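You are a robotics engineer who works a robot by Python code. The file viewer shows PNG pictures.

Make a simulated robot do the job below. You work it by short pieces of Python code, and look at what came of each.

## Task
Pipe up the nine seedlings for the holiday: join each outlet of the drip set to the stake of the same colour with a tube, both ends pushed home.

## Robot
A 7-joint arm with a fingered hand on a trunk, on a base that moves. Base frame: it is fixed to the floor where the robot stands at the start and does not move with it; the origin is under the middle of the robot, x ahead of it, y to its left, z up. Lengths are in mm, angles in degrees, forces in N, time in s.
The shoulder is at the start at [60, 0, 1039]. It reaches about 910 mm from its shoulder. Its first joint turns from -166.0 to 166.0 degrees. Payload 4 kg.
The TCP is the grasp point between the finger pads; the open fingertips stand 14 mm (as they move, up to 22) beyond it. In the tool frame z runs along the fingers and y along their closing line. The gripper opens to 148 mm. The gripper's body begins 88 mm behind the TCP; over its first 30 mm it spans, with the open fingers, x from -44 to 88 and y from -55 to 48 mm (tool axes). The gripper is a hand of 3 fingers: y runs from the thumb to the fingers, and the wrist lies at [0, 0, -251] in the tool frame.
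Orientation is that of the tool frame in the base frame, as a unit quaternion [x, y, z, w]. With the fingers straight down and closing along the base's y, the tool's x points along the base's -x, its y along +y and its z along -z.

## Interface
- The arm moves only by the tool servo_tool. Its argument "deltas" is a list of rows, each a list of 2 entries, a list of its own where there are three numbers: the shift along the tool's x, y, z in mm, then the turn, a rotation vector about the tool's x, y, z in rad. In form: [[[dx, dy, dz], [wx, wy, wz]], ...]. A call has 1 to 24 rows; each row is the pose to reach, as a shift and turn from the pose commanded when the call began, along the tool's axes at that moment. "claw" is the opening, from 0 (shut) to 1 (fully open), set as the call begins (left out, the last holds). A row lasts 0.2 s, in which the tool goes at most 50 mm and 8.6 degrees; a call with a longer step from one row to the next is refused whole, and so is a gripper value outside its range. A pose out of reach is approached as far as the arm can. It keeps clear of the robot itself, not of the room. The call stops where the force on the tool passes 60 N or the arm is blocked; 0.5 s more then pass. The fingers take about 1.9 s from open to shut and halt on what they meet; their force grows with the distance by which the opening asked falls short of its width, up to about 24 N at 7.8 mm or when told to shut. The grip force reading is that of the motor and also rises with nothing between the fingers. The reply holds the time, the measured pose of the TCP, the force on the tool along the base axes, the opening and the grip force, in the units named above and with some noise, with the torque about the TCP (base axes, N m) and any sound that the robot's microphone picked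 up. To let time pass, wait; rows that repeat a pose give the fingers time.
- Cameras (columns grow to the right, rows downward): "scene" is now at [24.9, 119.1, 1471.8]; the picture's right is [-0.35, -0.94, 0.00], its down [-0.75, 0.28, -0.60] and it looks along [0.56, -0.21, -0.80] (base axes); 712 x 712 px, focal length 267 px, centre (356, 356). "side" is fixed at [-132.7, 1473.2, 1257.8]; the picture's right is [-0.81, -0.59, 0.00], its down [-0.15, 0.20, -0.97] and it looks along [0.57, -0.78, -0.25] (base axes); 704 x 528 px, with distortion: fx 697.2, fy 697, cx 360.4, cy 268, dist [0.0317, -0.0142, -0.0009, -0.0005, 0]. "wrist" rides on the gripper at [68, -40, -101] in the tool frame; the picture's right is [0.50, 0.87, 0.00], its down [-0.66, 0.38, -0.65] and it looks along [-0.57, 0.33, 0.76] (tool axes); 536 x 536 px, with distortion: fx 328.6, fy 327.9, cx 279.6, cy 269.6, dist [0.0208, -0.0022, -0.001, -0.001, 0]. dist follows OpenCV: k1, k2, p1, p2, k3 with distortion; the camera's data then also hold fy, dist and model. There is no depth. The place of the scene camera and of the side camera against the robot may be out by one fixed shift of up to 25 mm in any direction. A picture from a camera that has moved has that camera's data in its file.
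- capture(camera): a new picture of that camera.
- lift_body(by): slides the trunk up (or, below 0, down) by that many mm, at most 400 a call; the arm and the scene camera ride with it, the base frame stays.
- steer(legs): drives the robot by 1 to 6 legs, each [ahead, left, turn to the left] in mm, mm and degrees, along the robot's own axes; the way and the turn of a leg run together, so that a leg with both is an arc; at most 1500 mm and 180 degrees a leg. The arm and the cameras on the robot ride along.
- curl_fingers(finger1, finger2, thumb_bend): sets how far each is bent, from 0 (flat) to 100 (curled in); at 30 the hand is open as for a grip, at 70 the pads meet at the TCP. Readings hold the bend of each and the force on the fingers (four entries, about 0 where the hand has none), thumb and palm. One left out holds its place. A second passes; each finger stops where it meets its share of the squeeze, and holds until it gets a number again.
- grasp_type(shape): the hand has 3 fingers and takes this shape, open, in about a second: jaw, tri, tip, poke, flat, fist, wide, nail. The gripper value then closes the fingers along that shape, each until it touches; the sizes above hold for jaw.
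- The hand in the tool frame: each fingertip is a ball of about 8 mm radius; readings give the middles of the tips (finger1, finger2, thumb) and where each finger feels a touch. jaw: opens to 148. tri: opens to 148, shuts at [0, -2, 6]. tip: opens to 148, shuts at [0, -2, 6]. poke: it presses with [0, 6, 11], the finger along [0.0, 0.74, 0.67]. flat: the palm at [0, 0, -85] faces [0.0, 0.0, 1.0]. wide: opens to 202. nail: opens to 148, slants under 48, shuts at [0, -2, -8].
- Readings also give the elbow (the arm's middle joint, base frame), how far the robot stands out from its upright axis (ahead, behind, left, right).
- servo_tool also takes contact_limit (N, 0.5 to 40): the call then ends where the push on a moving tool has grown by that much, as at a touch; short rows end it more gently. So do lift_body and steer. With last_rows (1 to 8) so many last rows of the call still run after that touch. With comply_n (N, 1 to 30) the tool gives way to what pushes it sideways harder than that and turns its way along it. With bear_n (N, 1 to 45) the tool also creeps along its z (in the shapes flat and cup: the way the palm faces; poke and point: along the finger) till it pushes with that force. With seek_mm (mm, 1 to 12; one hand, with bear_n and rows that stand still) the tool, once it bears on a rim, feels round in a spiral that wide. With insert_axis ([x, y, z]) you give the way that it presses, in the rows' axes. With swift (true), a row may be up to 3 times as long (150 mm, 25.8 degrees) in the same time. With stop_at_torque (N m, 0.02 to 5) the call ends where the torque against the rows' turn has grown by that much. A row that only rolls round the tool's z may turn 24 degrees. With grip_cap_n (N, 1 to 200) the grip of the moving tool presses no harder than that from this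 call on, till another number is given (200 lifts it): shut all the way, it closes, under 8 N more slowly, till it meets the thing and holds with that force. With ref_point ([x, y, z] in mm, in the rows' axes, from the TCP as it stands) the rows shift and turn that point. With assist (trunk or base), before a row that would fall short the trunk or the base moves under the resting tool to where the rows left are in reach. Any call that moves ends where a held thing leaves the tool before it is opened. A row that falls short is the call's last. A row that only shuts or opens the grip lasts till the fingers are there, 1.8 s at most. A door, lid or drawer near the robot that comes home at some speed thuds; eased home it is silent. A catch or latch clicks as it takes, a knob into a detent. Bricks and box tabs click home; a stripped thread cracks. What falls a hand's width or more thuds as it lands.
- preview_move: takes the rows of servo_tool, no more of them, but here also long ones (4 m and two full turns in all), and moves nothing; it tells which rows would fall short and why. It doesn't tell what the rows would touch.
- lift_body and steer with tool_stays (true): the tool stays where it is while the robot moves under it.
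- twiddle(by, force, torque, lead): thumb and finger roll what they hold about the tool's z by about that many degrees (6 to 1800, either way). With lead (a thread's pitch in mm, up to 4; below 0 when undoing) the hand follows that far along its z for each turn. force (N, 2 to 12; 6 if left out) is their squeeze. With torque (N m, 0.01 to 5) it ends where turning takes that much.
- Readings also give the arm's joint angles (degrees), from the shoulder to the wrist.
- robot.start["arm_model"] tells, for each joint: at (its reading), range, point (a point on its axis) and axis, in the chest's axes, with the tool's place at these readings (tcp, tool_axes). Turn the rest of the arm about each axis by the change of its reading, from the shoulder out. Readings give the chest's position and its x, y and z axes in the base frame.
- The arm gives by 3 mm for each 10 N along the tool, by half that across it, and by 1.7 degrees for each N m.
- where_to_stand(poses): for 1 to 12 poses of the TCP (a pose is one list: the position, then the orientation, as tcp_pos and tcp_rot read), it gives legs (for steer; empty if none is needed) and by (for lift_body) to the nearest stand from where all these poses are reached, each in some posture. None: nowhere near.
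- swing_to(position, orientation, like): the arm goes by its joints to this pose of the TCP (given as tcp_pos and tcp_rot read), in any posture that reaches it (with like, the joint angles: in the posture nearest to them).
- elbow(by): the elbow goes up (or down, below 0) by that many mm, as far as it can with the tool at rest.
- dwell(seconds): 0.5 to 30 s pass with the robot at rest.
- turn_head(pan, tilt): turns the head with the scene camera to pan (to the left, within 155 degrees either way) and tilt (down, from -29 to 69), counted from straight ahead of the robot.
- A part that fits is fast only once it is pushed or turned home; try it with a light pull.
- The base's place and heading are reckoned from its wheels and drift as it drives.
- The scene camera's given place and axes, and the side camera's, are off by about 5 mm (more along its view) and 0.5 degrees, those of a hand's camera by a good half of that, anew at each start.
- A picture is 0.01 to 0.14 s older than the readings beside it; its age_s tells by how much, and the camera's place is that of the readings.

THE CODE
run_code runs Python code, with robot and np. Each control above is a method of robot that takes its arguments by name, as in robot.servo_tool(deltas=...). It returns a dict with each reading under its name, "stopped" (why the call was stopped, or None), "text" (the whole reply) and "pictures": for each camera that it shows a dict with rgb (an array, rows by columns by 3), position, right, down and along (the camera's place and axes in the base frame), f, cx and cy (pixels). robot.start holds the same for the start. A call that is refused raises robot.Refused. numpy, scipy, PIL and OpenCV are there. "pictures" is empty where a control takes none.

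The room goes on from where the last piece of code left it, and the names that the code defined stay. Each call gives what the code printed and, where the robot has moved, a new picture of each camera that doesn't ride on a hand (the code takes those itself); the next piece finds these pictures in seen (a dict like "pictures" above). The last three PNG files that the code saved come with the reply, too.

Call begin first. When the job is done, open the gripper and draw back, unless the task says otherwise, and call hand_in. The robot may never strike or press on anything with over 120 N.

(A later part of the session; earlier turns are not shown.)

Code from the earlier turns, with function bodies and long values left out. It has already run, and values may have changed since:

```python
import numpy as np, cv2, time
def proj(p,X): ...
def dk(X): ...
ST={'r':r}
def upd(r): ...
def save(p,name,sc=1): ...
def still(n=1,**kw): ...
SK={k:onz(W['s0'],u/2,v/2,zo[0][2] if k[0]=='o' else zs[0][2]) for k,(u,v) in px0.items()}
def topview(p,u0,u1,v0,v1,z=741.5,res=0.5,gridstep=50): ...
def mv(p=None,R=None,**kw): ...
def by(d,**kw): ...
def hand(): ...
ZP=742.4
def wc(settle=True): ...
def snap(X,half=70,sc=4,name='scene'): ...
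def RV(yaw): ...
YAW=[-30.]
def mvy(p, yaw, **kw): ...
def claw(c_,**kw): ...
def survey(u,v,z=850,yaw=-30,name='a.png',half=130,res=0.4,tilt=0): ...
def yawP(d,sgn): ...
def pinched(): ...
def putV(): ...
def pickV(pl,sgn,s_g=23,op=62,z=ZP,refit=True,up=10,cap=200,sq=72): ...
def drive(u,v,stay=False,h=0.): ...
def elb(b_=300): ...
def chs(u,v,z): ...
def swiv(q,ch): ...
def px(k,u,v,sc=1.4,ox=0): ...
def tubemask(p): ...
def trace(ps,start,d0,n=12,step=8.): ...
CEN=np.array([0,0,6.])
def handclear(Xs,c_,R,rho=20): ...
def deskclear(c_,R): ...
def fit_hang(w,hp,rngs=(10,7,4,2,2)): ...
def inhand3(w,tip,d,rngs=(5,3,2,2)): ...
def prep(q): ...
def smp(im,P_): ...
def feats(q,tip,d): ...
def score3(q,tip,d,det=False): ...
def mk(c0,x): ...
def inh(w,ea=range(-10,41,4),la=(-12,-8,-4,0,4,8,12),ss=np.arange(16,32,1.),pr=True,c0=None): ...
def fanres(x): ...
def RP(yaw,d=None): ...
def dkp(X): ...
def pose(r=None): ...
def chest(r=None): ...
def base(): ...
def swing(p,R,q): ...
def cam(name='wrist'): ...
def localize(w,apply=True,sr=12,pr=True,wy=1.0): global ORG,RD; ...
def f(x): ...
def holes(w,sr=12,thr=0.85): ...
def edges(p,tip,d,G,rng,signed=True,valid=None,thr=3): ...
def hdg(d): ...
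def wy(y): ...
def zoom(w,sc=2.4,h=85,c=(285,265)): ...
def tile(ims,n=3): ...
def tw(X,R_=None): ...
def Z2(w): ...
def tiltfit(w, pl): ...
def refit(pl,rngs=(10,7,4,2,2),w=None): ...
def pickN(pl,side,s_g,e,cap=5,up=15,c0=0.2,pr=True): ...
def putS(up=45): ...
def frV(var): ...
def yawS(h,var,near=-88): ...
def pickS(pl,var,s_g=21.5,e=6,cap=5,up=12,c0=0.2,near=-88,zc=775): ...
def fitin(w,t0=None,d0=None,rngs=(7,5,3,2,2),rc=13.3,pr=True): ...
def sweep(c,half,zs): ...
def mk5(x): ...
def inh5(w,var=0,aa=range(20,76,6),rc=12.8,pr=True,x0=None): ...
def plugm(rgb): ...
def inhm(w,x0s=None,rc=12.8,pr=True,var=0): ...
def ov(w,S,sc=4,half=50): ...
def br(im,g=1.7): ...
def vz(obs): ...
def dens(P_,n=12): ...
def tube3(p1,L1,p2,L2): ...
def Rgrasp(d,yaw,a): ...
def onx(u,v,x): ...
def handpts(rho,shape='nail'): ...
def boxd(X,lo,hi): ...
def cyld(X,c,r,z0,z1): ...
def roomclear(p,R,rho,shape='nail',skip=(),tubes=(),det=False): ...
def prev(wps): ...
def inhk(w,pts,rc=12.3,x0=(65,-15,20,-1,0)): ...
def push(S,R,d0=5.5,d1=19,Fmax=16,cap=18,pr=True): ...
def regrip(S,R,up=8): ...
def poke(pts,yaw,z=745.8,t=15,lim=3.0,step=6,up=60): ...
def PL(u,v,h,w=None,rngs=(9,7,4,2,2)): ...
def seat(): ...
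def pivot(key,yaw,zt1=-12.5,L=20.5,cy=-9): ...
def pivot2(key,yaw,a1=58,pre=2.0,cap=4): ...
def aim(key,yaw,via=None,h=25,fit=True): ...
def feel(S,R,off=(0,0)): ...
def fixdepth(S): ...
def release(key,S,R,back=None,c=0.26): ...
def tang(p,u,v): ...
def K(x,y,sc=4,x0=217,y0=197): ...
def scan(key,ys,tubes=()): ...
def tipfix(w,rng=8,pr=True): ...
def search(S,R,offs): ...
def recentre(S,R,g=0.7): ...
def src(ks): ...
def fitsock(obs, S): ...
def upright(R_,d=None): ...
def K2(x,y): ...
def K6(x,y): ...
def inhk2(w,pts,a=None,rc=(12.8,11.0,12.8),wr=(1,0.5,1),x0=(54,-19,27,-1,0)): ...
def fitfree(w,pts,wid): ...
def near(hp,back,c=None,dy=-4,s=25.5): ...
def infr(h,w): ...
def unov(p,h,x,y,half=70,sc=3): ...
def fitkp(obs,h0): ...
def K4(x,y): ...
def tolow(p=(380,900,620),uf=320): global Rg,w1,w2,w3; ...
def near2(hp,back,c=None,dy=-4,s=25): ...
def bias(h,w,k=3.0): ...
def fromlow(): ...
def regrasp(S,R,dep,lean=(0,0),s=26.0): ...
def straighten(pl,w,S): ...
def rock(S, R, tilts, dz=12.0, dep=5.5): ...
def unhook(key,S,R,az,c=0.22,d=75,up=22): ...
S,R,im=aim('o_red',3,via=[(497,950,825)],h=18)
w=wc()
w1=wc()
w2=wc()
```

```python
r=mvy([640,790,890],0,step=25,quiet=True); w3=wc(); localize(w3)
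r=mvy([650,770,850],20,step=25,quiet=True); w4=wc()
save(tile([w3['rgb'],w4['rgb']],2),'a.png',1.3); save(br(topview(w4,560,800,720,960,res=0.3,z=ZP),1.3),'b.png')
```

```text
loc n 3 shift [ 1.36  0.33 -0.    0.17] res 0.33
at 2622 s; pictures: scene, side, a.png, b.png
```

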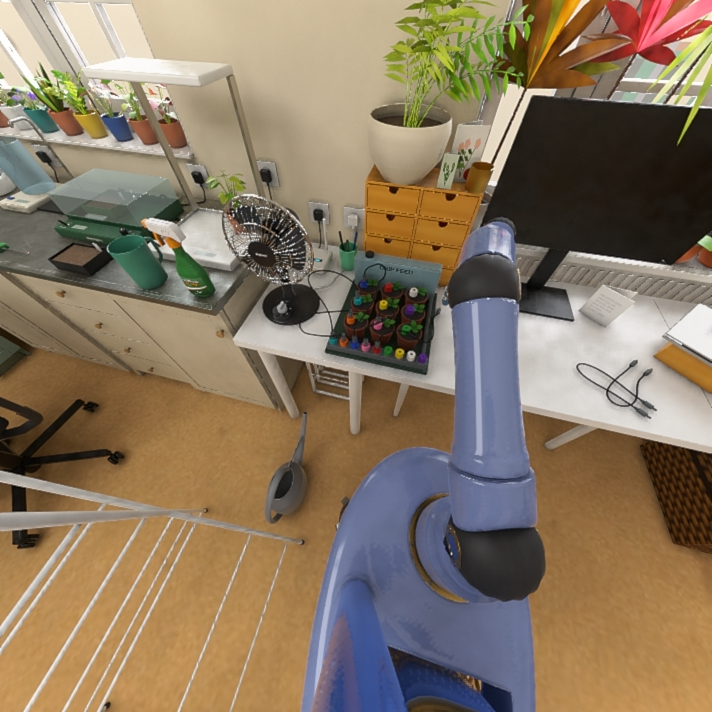

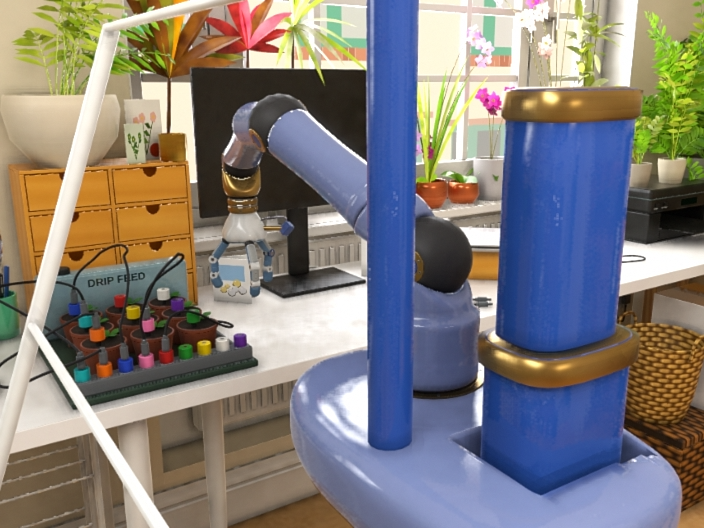

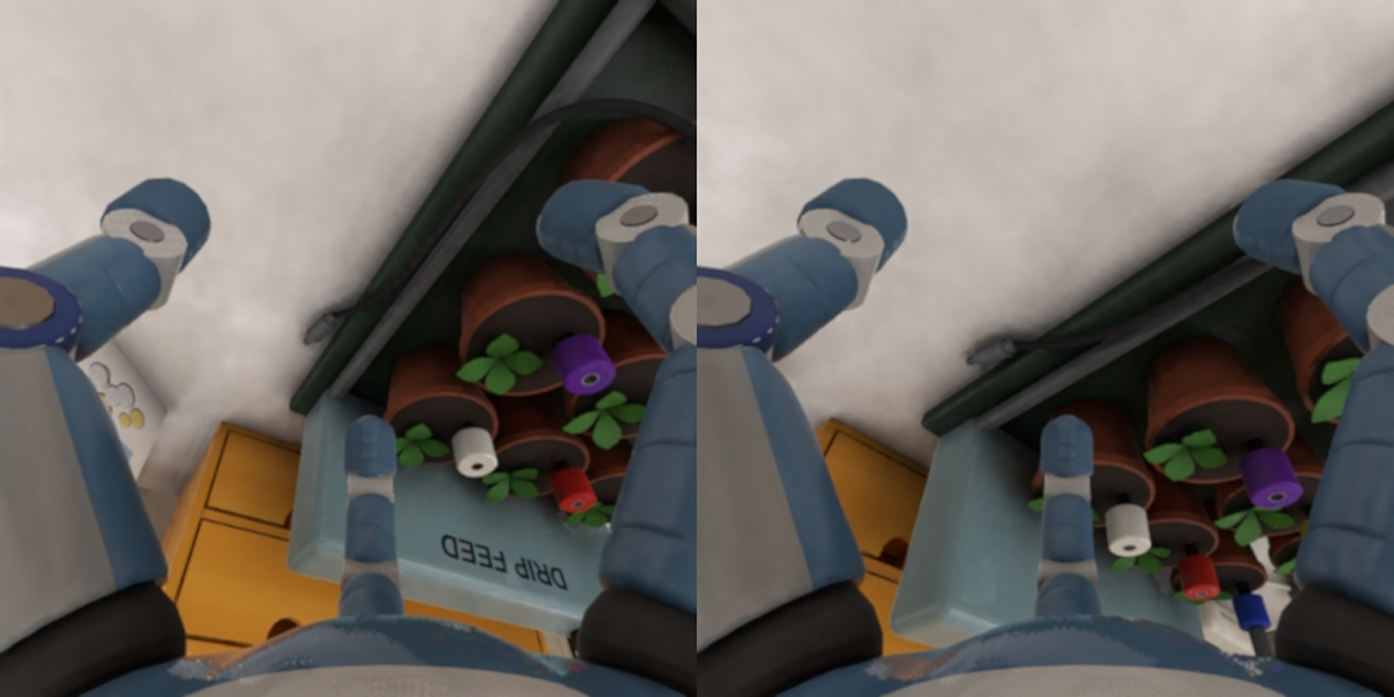

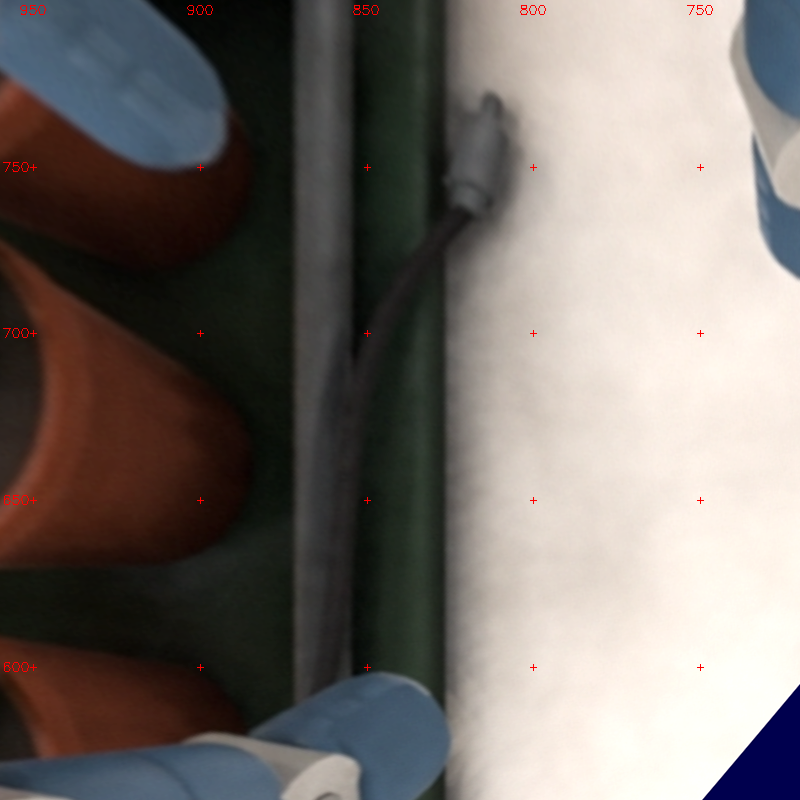

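```python
L1=np.array([(420,130),(400,160),(370,178),(330,178),(290,162),(250,135),(215,90),(180,45),(157,5)])/1.3
L2=(np.array([(1270,372),(1265,392),(1240,404),(1200,404),(1160,393),(1120,368),(1085,338),(1050,318),(1020,318),(1000,340),(975,378),(950,395)])-[697,0])/1.3
T=tube3(w1,L1,w2,L2); print(T.round(1)); print(CEN)
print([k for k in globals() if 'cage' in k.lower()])
```

```text
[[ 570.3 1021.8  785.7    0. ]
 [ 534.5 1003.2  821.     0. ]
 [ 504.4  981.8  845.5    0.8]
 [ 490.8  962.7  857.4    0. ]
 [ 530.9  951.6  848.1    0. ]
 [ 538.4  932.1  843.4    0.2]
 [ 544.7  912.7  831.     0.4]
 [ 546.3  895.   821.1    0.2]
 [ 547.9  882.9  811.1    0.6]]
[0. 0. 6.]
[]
at 2622 s; pictures: none, as the robot has not moved
```

```python
mvy([570,760,900],0,step=25,quiet=True)
upd(robot.grasp_type(shape='jaw')); claw(0.22,grip_cap_n=200)
r=mvy([560,770,910],-228,step=25)
r=mv(np.array([532,948,885.]),ref=CEN,step=20,contact_limit=3)
w=wc(); localize(w); w=wc(); hand()
im=w['rgb'].copy()
for X in T[4:,:3]:
    u,v=proj(w,X); cv2.circle(im,(int(u),int(v)),2,(255,255,0),-1)
save(im,'a.png',1.5); save(snap(np.array([530,950,880.]),90,4,'side'),'b.png')
```

```text
t 2634.2 pos [558.53 770.51 911.59] F [0.84 0.34 0.2 ] w 32.8 gf 0.1 q [-46, 63, -85, 89, 63, 86, 98] stop None 
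t 2641.9 pos [531.79 946.41 889.79] F [-1.11  0.09  0.3 ] w 32.8 gf 0.0 q [-66, 66, -85, 88, 66, 86, 117] stop None 
loc n 2 shift [-0.99  0.77  0.64 -0.19] res 0.18
  tips [[20.8, 11.9, 6.1], [-21.3, 12.1, 6.0], [0.0, -24.2, 6.0]] ff [0.0, 0.0, 0.1, 0.0, 0.1, 0.0] gf 0.1 touch None F [-0.6   0.41 -0.4 ]
at 2643 s; pictures: scene, side, a.png, b.png
```

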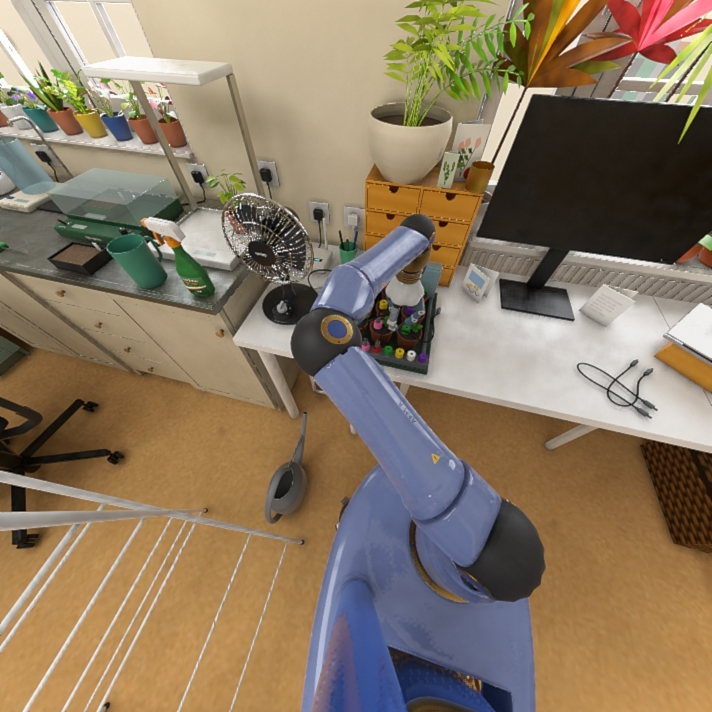

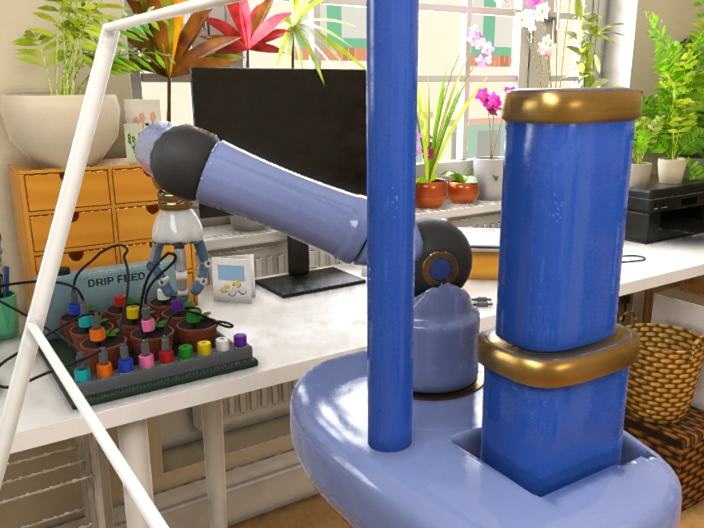

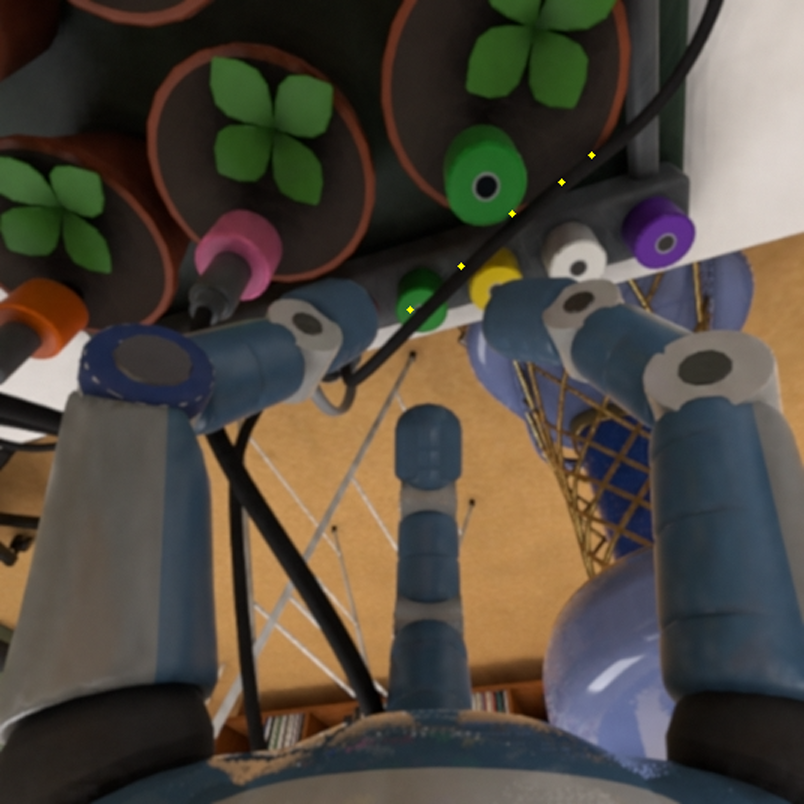

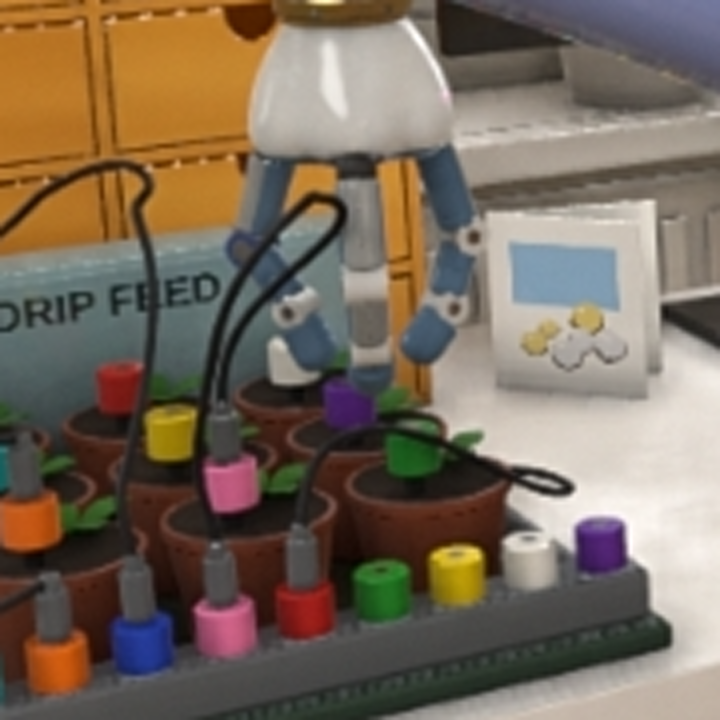

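```python
r=mv(np.array([531,946,833.]),ref=CEN,step=8,contact_limit=3)
a=cam('wrist')['rgb']
still(8,claw=0,grip_cap_n=10); hand()
b=cam('wrist')['rgb']
r=mv(np.array([528,935,880.]),ref=CEN,step=8,contact_limit=3); hand()
c=cam('wrist')['rgb']
save(tile([a,b,c],3),'a.png'); save(snap(np.array([560,900,850.]),110,3,'side'),'b.png')
```

```text
t 2645.3 pos [529.93 945.7  839.55] F [ 0.89 -0.61 -0.2 ] w 32.8 gf 0.1 q [-66, 70, -81, 92, 70, 81, 116] stop None 
  tips [[7.6, 7.7, 8.4], [-6.9, 5.4, 7.1], [-0.3, -7.7, 8.0]] ff [0.0, 0.1, 0.0, 0.0, 0.0, 0.0] gf 10.0 touch None F [ 0.69 -0.37  0.4 ]
t 2649.9 pos [528.78 941.35 867.05] F [-0.91  0.92 -1.7 ] w 0.3 gf 9.6 q [-67, 68, -84, 91, 68, 84, 115] stop stopped in row 6: the force on the tool changed by as much as was asked; the commanded pose now lies on the row's line, as far along as the tool got 
  tips [[7.6, 7.7, 8.4], [-6.9, 5.4, 7.1], [-0.3, -7.7, 8.0]] ff [0.0, 0.0, 0.1, 0.1, 0.0, 0.1] gf 9.6 touch None F [-0.91  0.92 -1.7 ]
at 2650 s; pictures: scene, side, a.png, b.png
```

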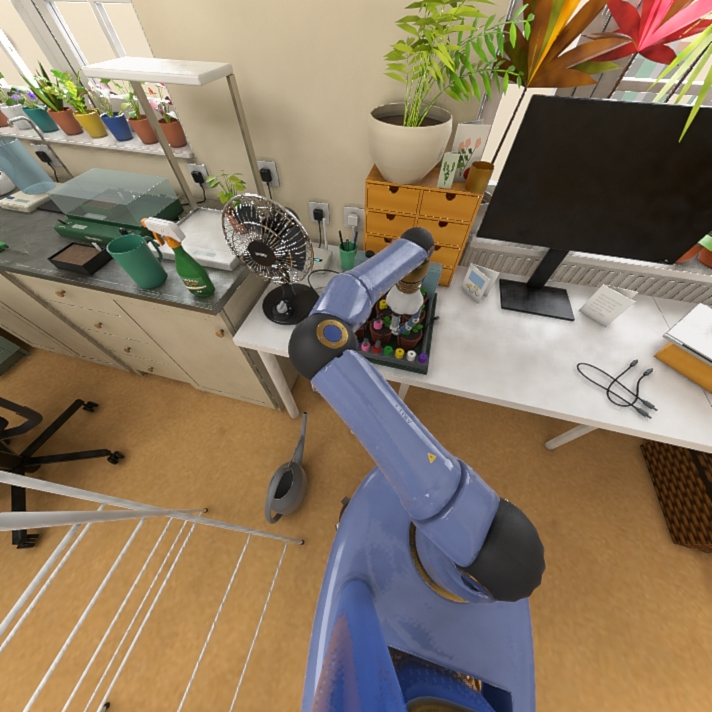

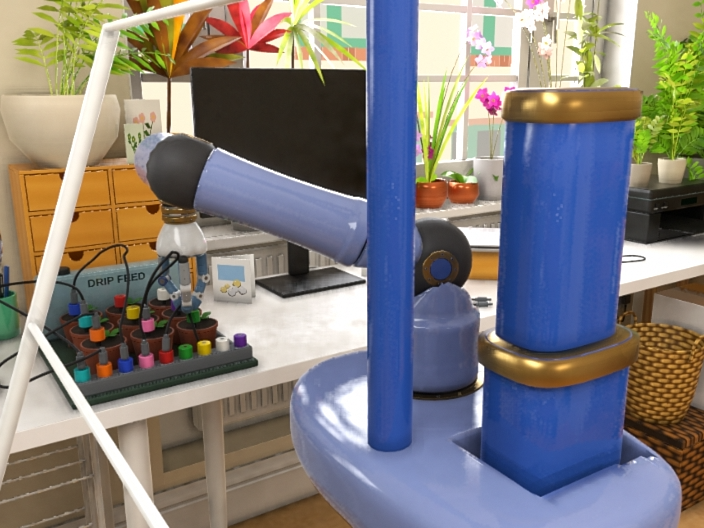

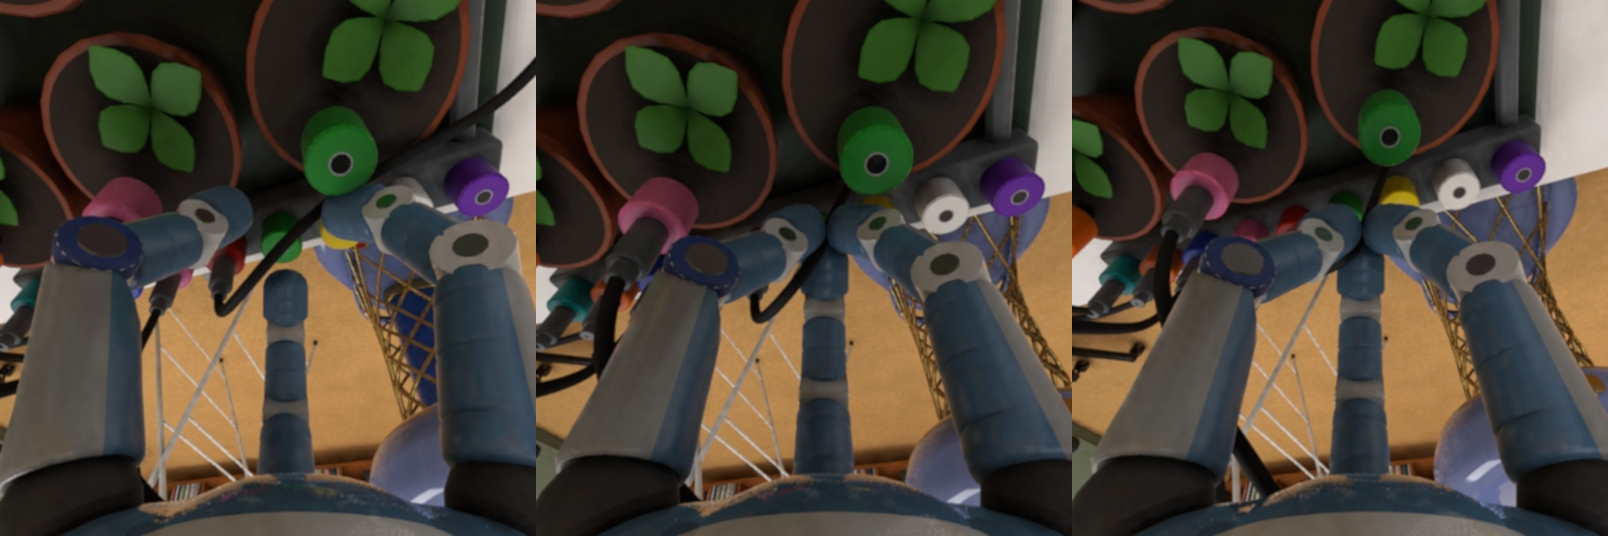

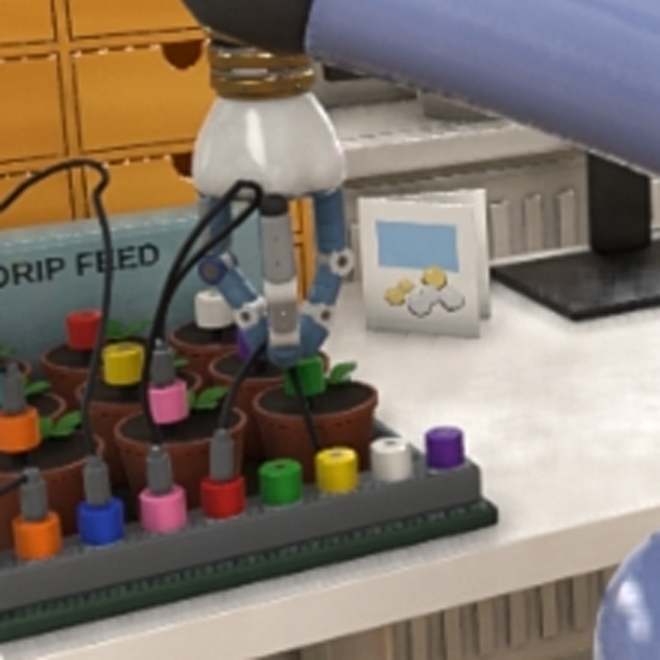

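```python
save(br(snap(np.array([620,870,780.]),40,10,'scene'),1.6),'a.png'); save(br(wc()['rgb'],2.0),'b.png',1.6)
```

```text
at 2650 s; pictures: scene, side, a.png, b.png
```

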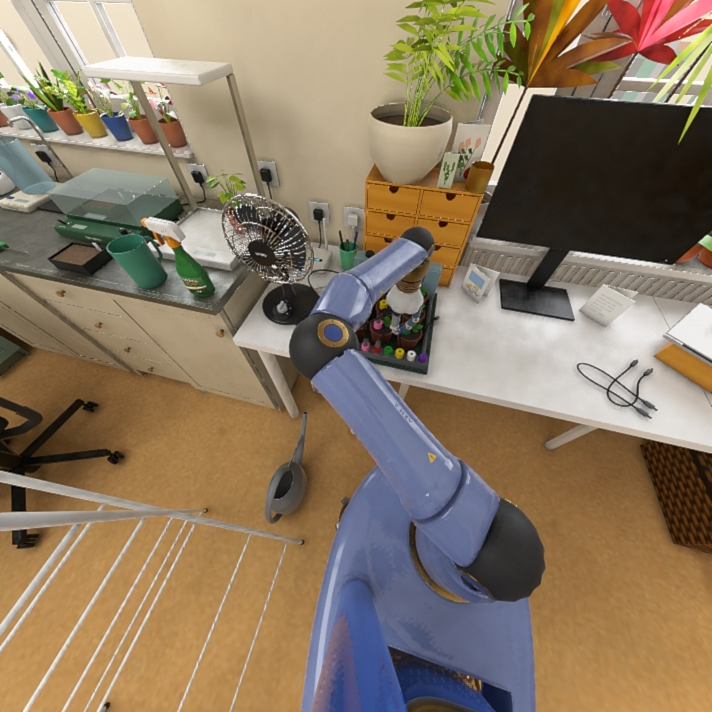

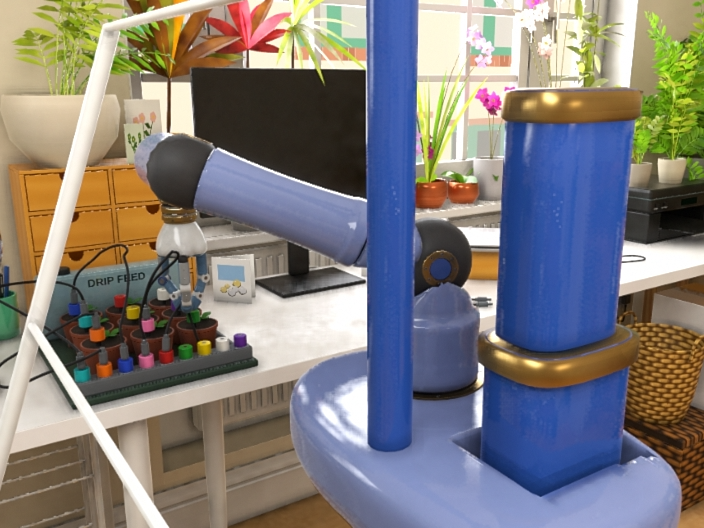

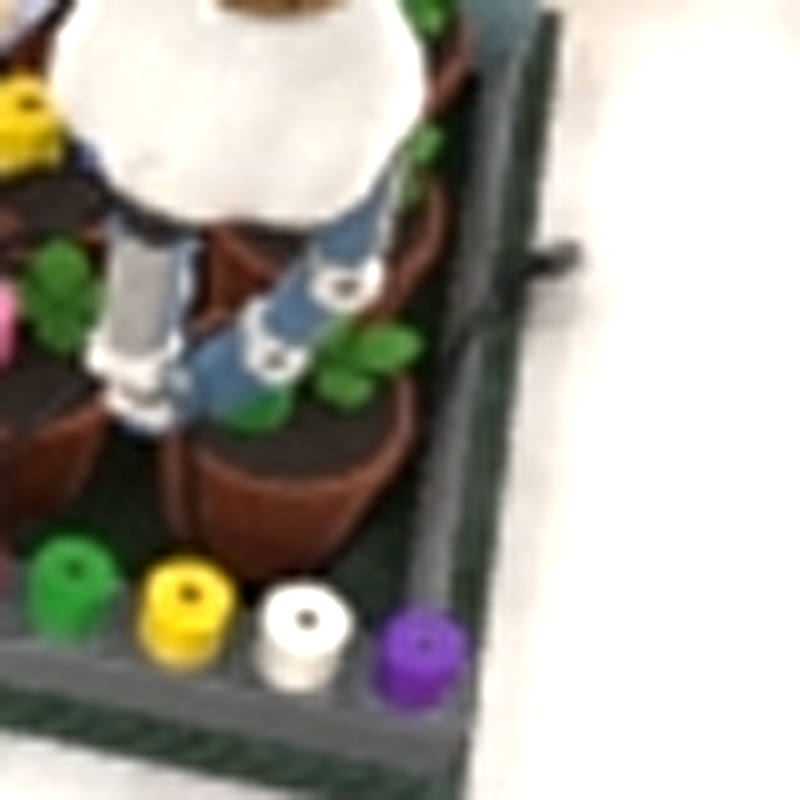

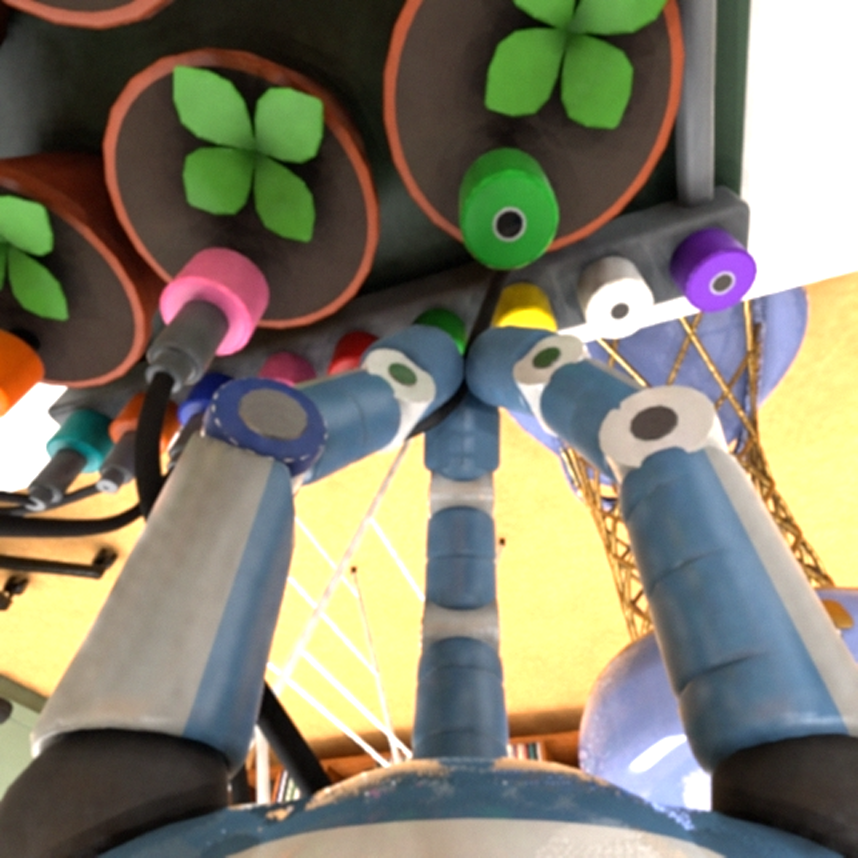

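```python
r=mv(np.array([522,950,862.]),ref=CEN,step=8); 
claw(0.22,grip_cap_n=200); a=wc(); hand()
r=mv(np.array([525,935,895.]),ref=CEN,step=8,contact_limit=3); b=wc()
save(br(tile([a['rgb'],b['rgb']],2),1.6),'a.png',1.3); save(snap(np.array([560,900,850.]),110,3,'side'),'b.png')
```

```text
t 2651.3 pos [523.66 949.2  867.15] F [-0.87  0.29 -0.2 ] w 0.3 gf 10.0 q [-68, 68, -84, 92, 68, 84, 116] stop None 
  tips [[22.1, 12.4, 6.1], [-22.0, 12.6, 6.0], [-0.1, -24.3, 5.8]] ff [0.1, 0.1, 0.1, 0.0, 0.0, 0.1] gf 0.0 touch None F [-0.82 -0.12 -1.3 ]
t 2655.5 pos [524.93 935.15 901.75] F [-0.26 -0.43  0.6 ] w 32.1 gf 0.0 q [-67, 65, -86, 91, 65, 86, 116] stop None
at 2656 s; pictures: scene, side, a.png, b.png
```

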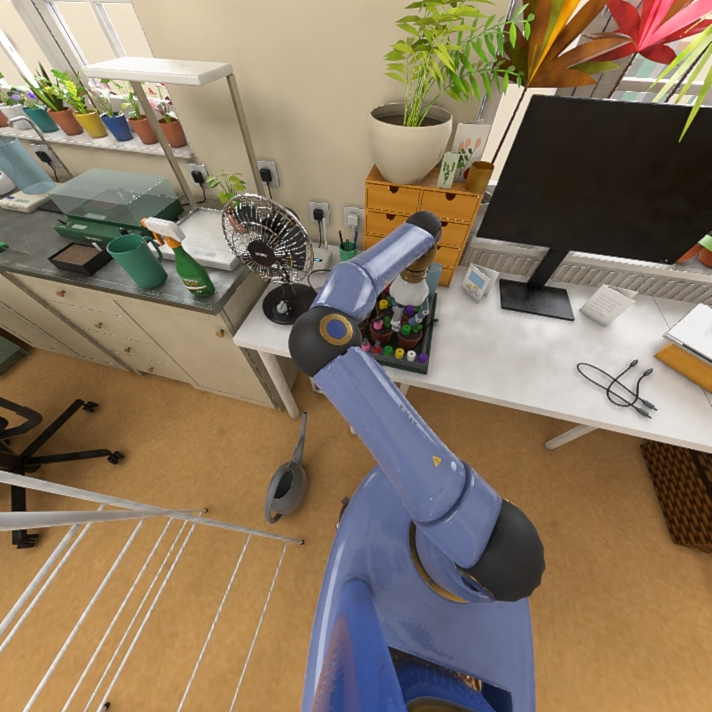

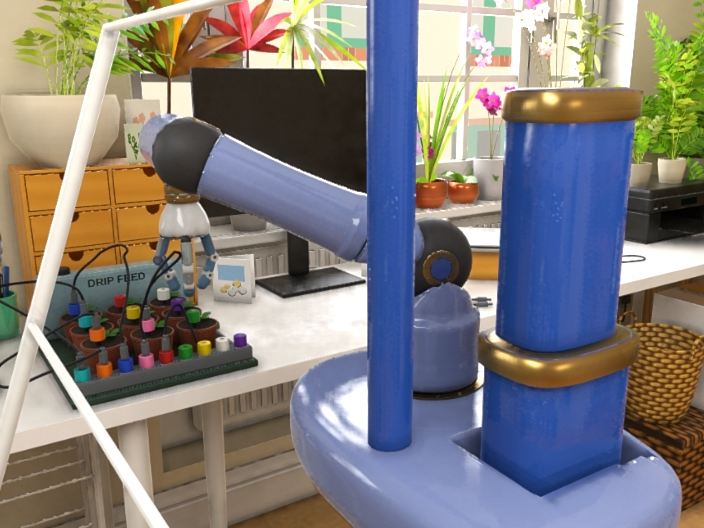

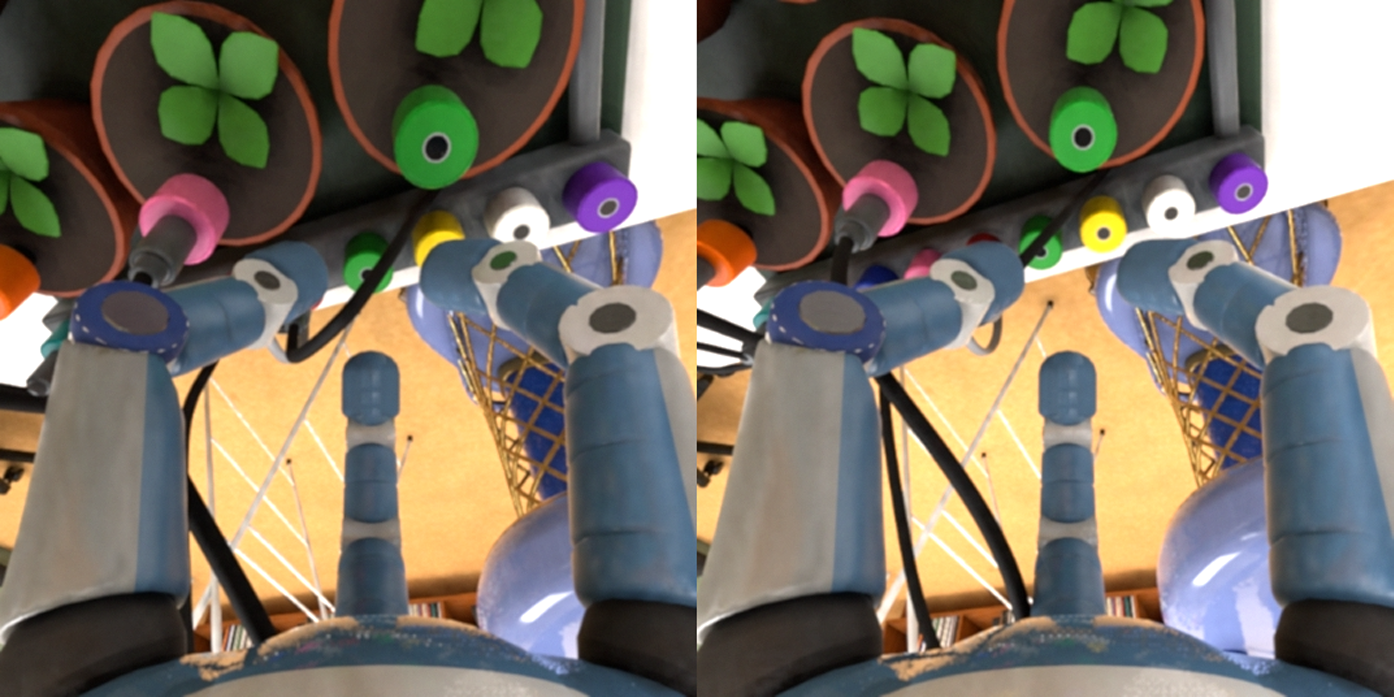

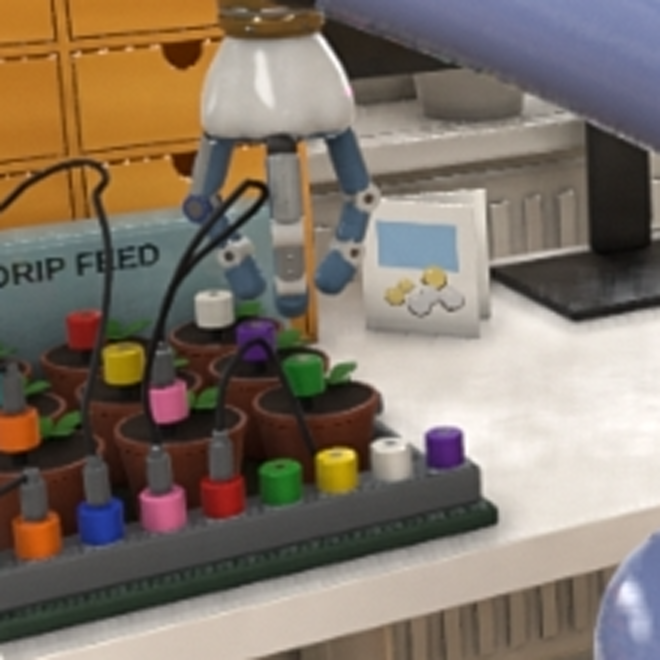

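```python
ps=cam('side'); c_=proj(ps,np.array([560,900,850.])); o_=np.array([int(c_[0])-110,int(c_[1])-110])
L2=np.array([(222,425),(224,385),(238,355),(258,341),(275,355),(295,400),(313,445)])/3+o_
L1=np.array([(297,330),(297,355),(320,342),(350,310),(380,265),(405,222),(425,195)])/1.3
T=tube3(a,L1,ps,L2); print(T.round(1)); print((proj(ps,SK['o_red']+[0,0,27])-o_)*3,(proj(ps,SK['o_green'])-o_)*3)
```

```text
[[517.5 978.6 850.3   0. ]
 [508.  982.4 852.1   0. ]
 [518.7 968.4 861.9   0. ]
 [527.6 955.3 861.5   0.4]
 [530.1 944.2 844.3   0.2]
 [527.1 934.2 811.9   0. ]
 [527.1 926.1 791.2   3.6]]
[218.93 432.6 ] [280.31 463.73]
at 2656 s; pictures: none, as the robot has not moved
```

```python
YAW[0]=-245; R=RV(-245)
r=mv(np.array([518,961,890.]),R,ref=CEN,step=10,quiet=True,claw=0.26)
r=mv(np.array([518,961,840.]),R,ref=CEN,step=8,contact_limit=3)
a=cam('wrist')['rgb']; s1=snap(np.array([520,960,850.]),60,4.5,'side')
save(br(a,1.5),'a.png',1.4); save(s1,'b.png')
```

```text
t 2659.4 pos [519.19 960.77 845.35] F [0.02 0.76 0.1 ] w 37.4 gf 0.0 q [-69, 71, -83, 93, 71, 83, 134] stop None
at 2659 s; pictures: scene, side, a.png, b.png
```

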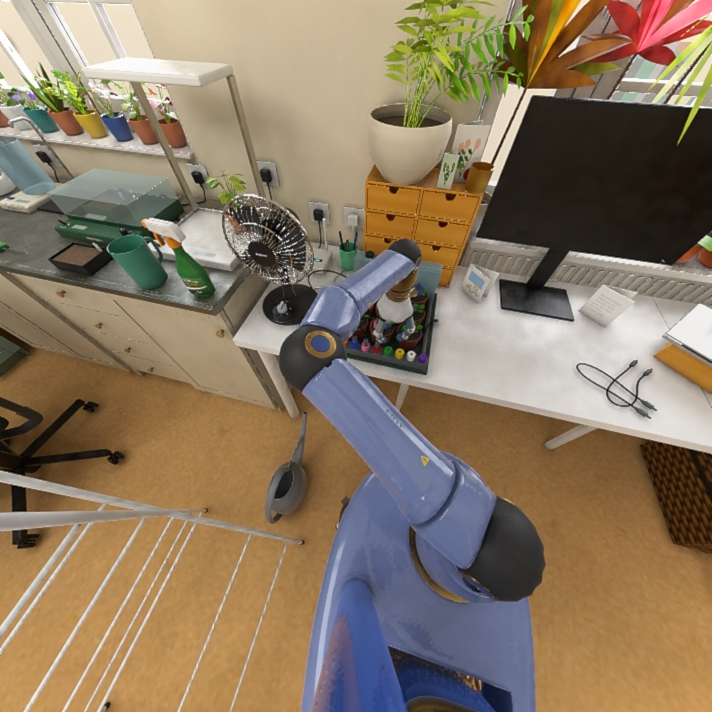

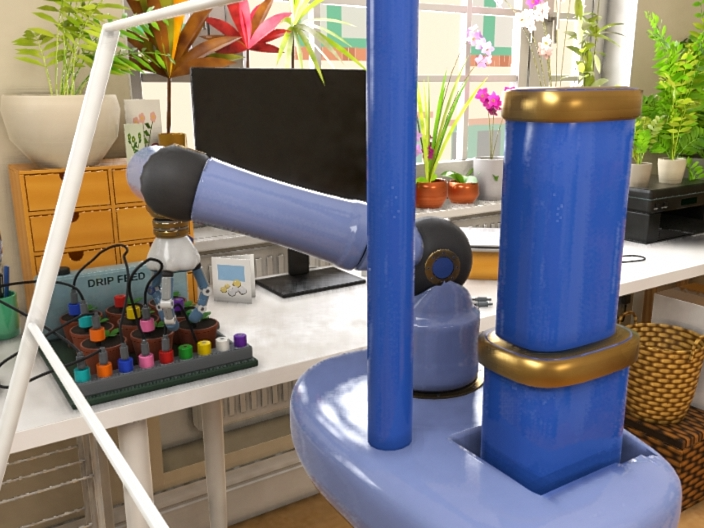

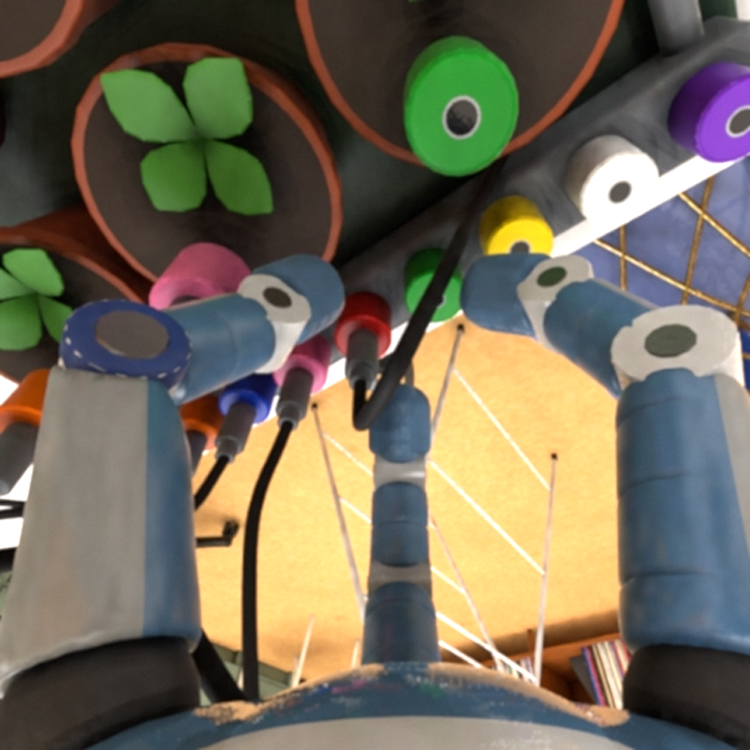

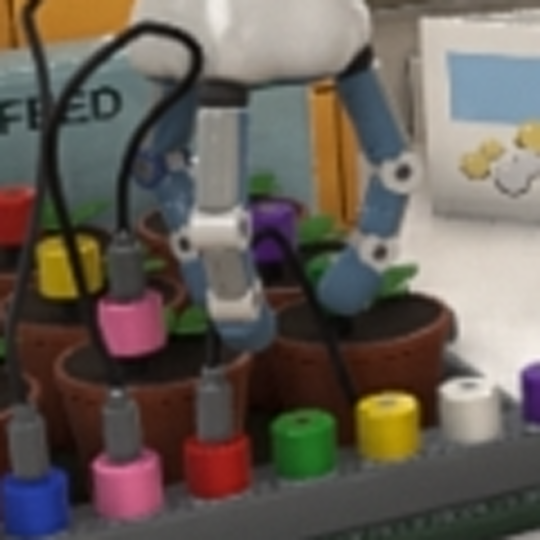

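```python
still(8,claw=0,grip_cap_n=10); hand()
b=cam('wrist')['rgb']
r=mv(np.array([512,945,875.]),ref=CEN,step=8,contact_limit=3); hand()
c=cam('wrist')['rgb']
save(br(tile([b,c],2),1.5),'a.png',1.2); save(snap(np.array([560,900,850.]),110,3,'side'),'b.png')
```

```text
tips [[6.2, 3.4, 6.5], [-6.1, 3.9, 6.5], [-0.3, -4.9, 6.3]] ff [0.1, 0.0, 0.0, 0.0, 0.0, 0.0] gf 10.1 touch None F [-0.22 -1.06 -0.2 ]
t 2664.1 pos [515.15 950.5  869.35] F [-0.06  0.41 -0.4 ] w 0.2 gf 9.7 q [-70, 69, -86, 94, 69, 85, 133] stop stopped in row 5: the force on the tool changed by as much as was asked; the commanded pose now lies on the row's line, as far along as the tool got 
  tips [[4.8, 4.1, 5.8], [-6.1, 3.9, 6.5], [-0.3, -4.9, 6.3]] ff [0.0, 0.0, 0.0, 0.0, 0.0, 0.0] gf 9.7 touch None F [-0.06  0.41 -0.4 ]
at 2664 s; pictures: scene, side, a.png, b.png
```

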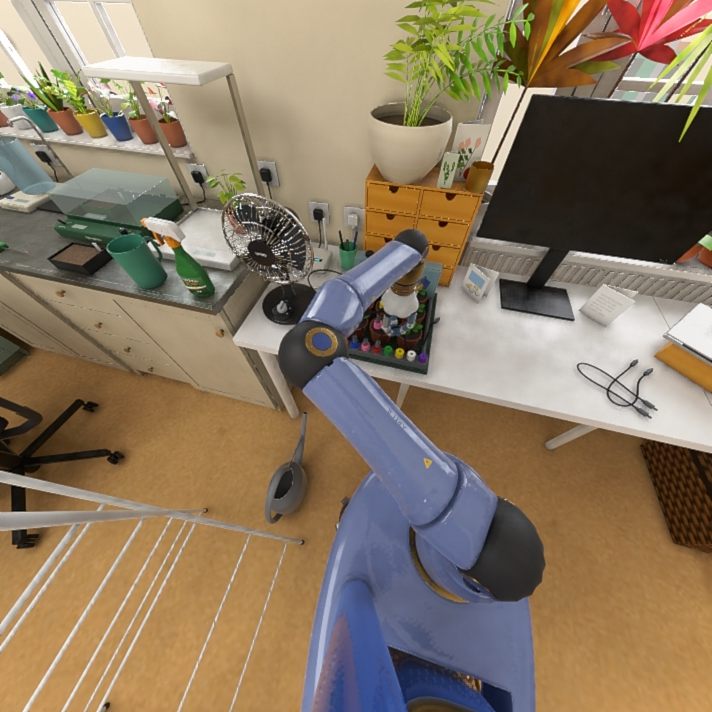

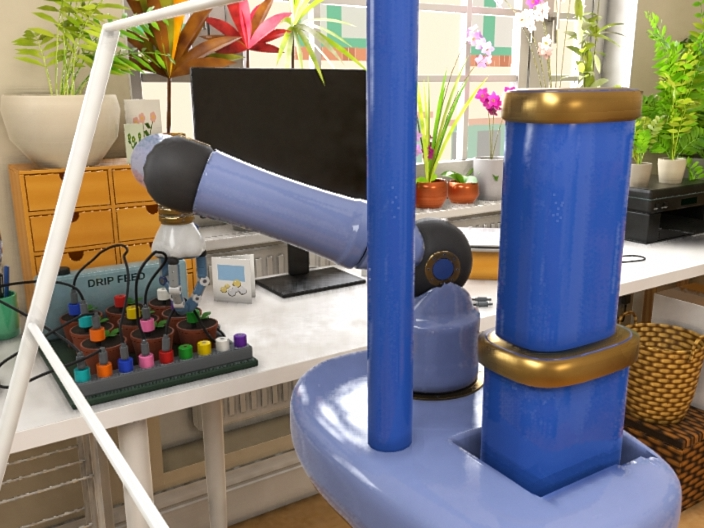

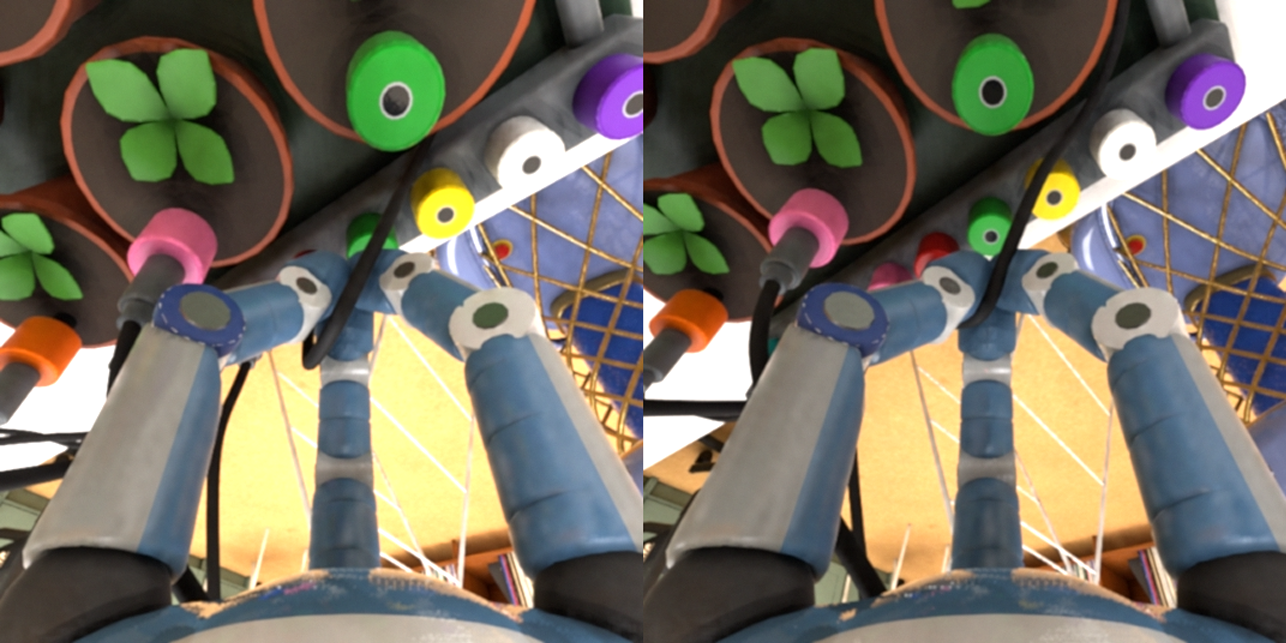

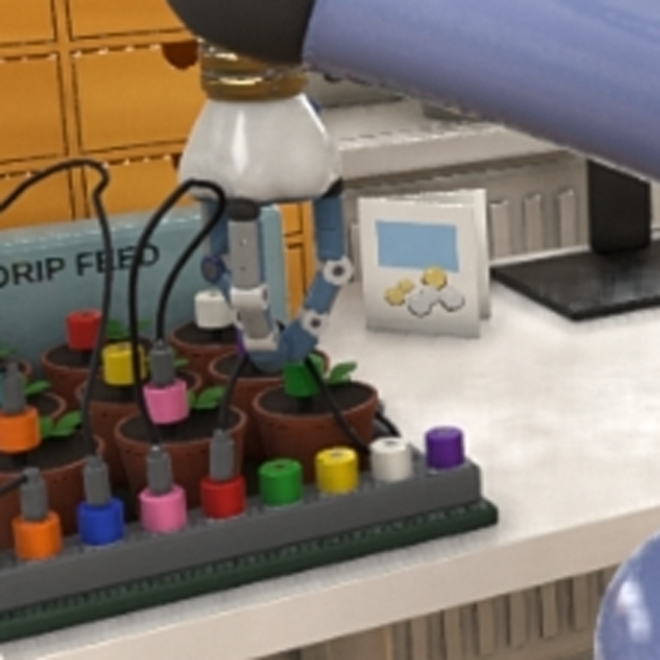

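```python
def tow(p,lim=3.5,n=4,step=10):
    for i in range(n):
        r=mv(np.array(p,float),ref=CEN,step=step,contact_limit=lim,quiet=True)
        if not r['stopped']: break
        r=upd(robot.dwell(seconds=0.5)); F=np.linalg.norm(r['contact_force'])
        if F>3: print('pull',F); break
    print('ring',tw(CEN),'F',dk(ST['r']['contact_force'])); return r
tow([515,900,910]); s1=snap(np.array([560,880,850.]),110,3,'side')
tow([520,850,945]); s2=snap(np.array([560,880,850.]),110,3,'side')
save(tile([s1,s2],2),'a.png'); save(br(wc()['rgb'],1.4),'b.png',1.3)
```

```text
t 2665.2 pos [514.12 946.64 869.85] F [-1.06  0.76 -1.8 ] w 0.2 gf 9.4 q [-70, 68, -86, 94, 68, 84, 132] stop stopped in row 2: the force on the tool changed by as much as was asked; the commanded pose now lies on the row's line, as far along as the tool got 
t 2666.7 pos [515.13 945.75 871.85] F [-0.81  1.72 -2.1 ] w 0.2 gf 9.2 q [-69, 68, -86, 94, 68, 84, 132] stop stopped in row 2: the force on the tool changed by as much as was asked; the commanded pose now lies on the row's line, as far along as the tool got 
t 2668.2 pos [514.5  945.71 872.05] F [-0.68  1.67 -2.4 ] w 0.2 gf 10.1 q [-69, 68, -86, 94, 68, 84, 132] stop stopped in row 2: the force on the tool changed by as much as was asked; the commanded pose now lies on the row's line, as far along as the tool got 
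pull 3.1906112267087634
ring [516.06 945.79 867.45] F [-0.81  2.26 -2.1 ]
t 2669.8 pos [516.51 943.93 873.85] F [-0.42  1.56 -1.5 ] w 0.2 gf 9.8 q [-69, 68, -85, 94, 68, 84, 132] stop stopped in row 2: the force on the tool changed by as much as was asked; the commanded pose now lies on the row's line, as far along as the tool got 
pull 3.559494346111537
ring [516.36 943.97 867.85] F [-1.29  2.39 -2.3 ]
at 2671 s; pictures: scene, side, a.png, b.png
```

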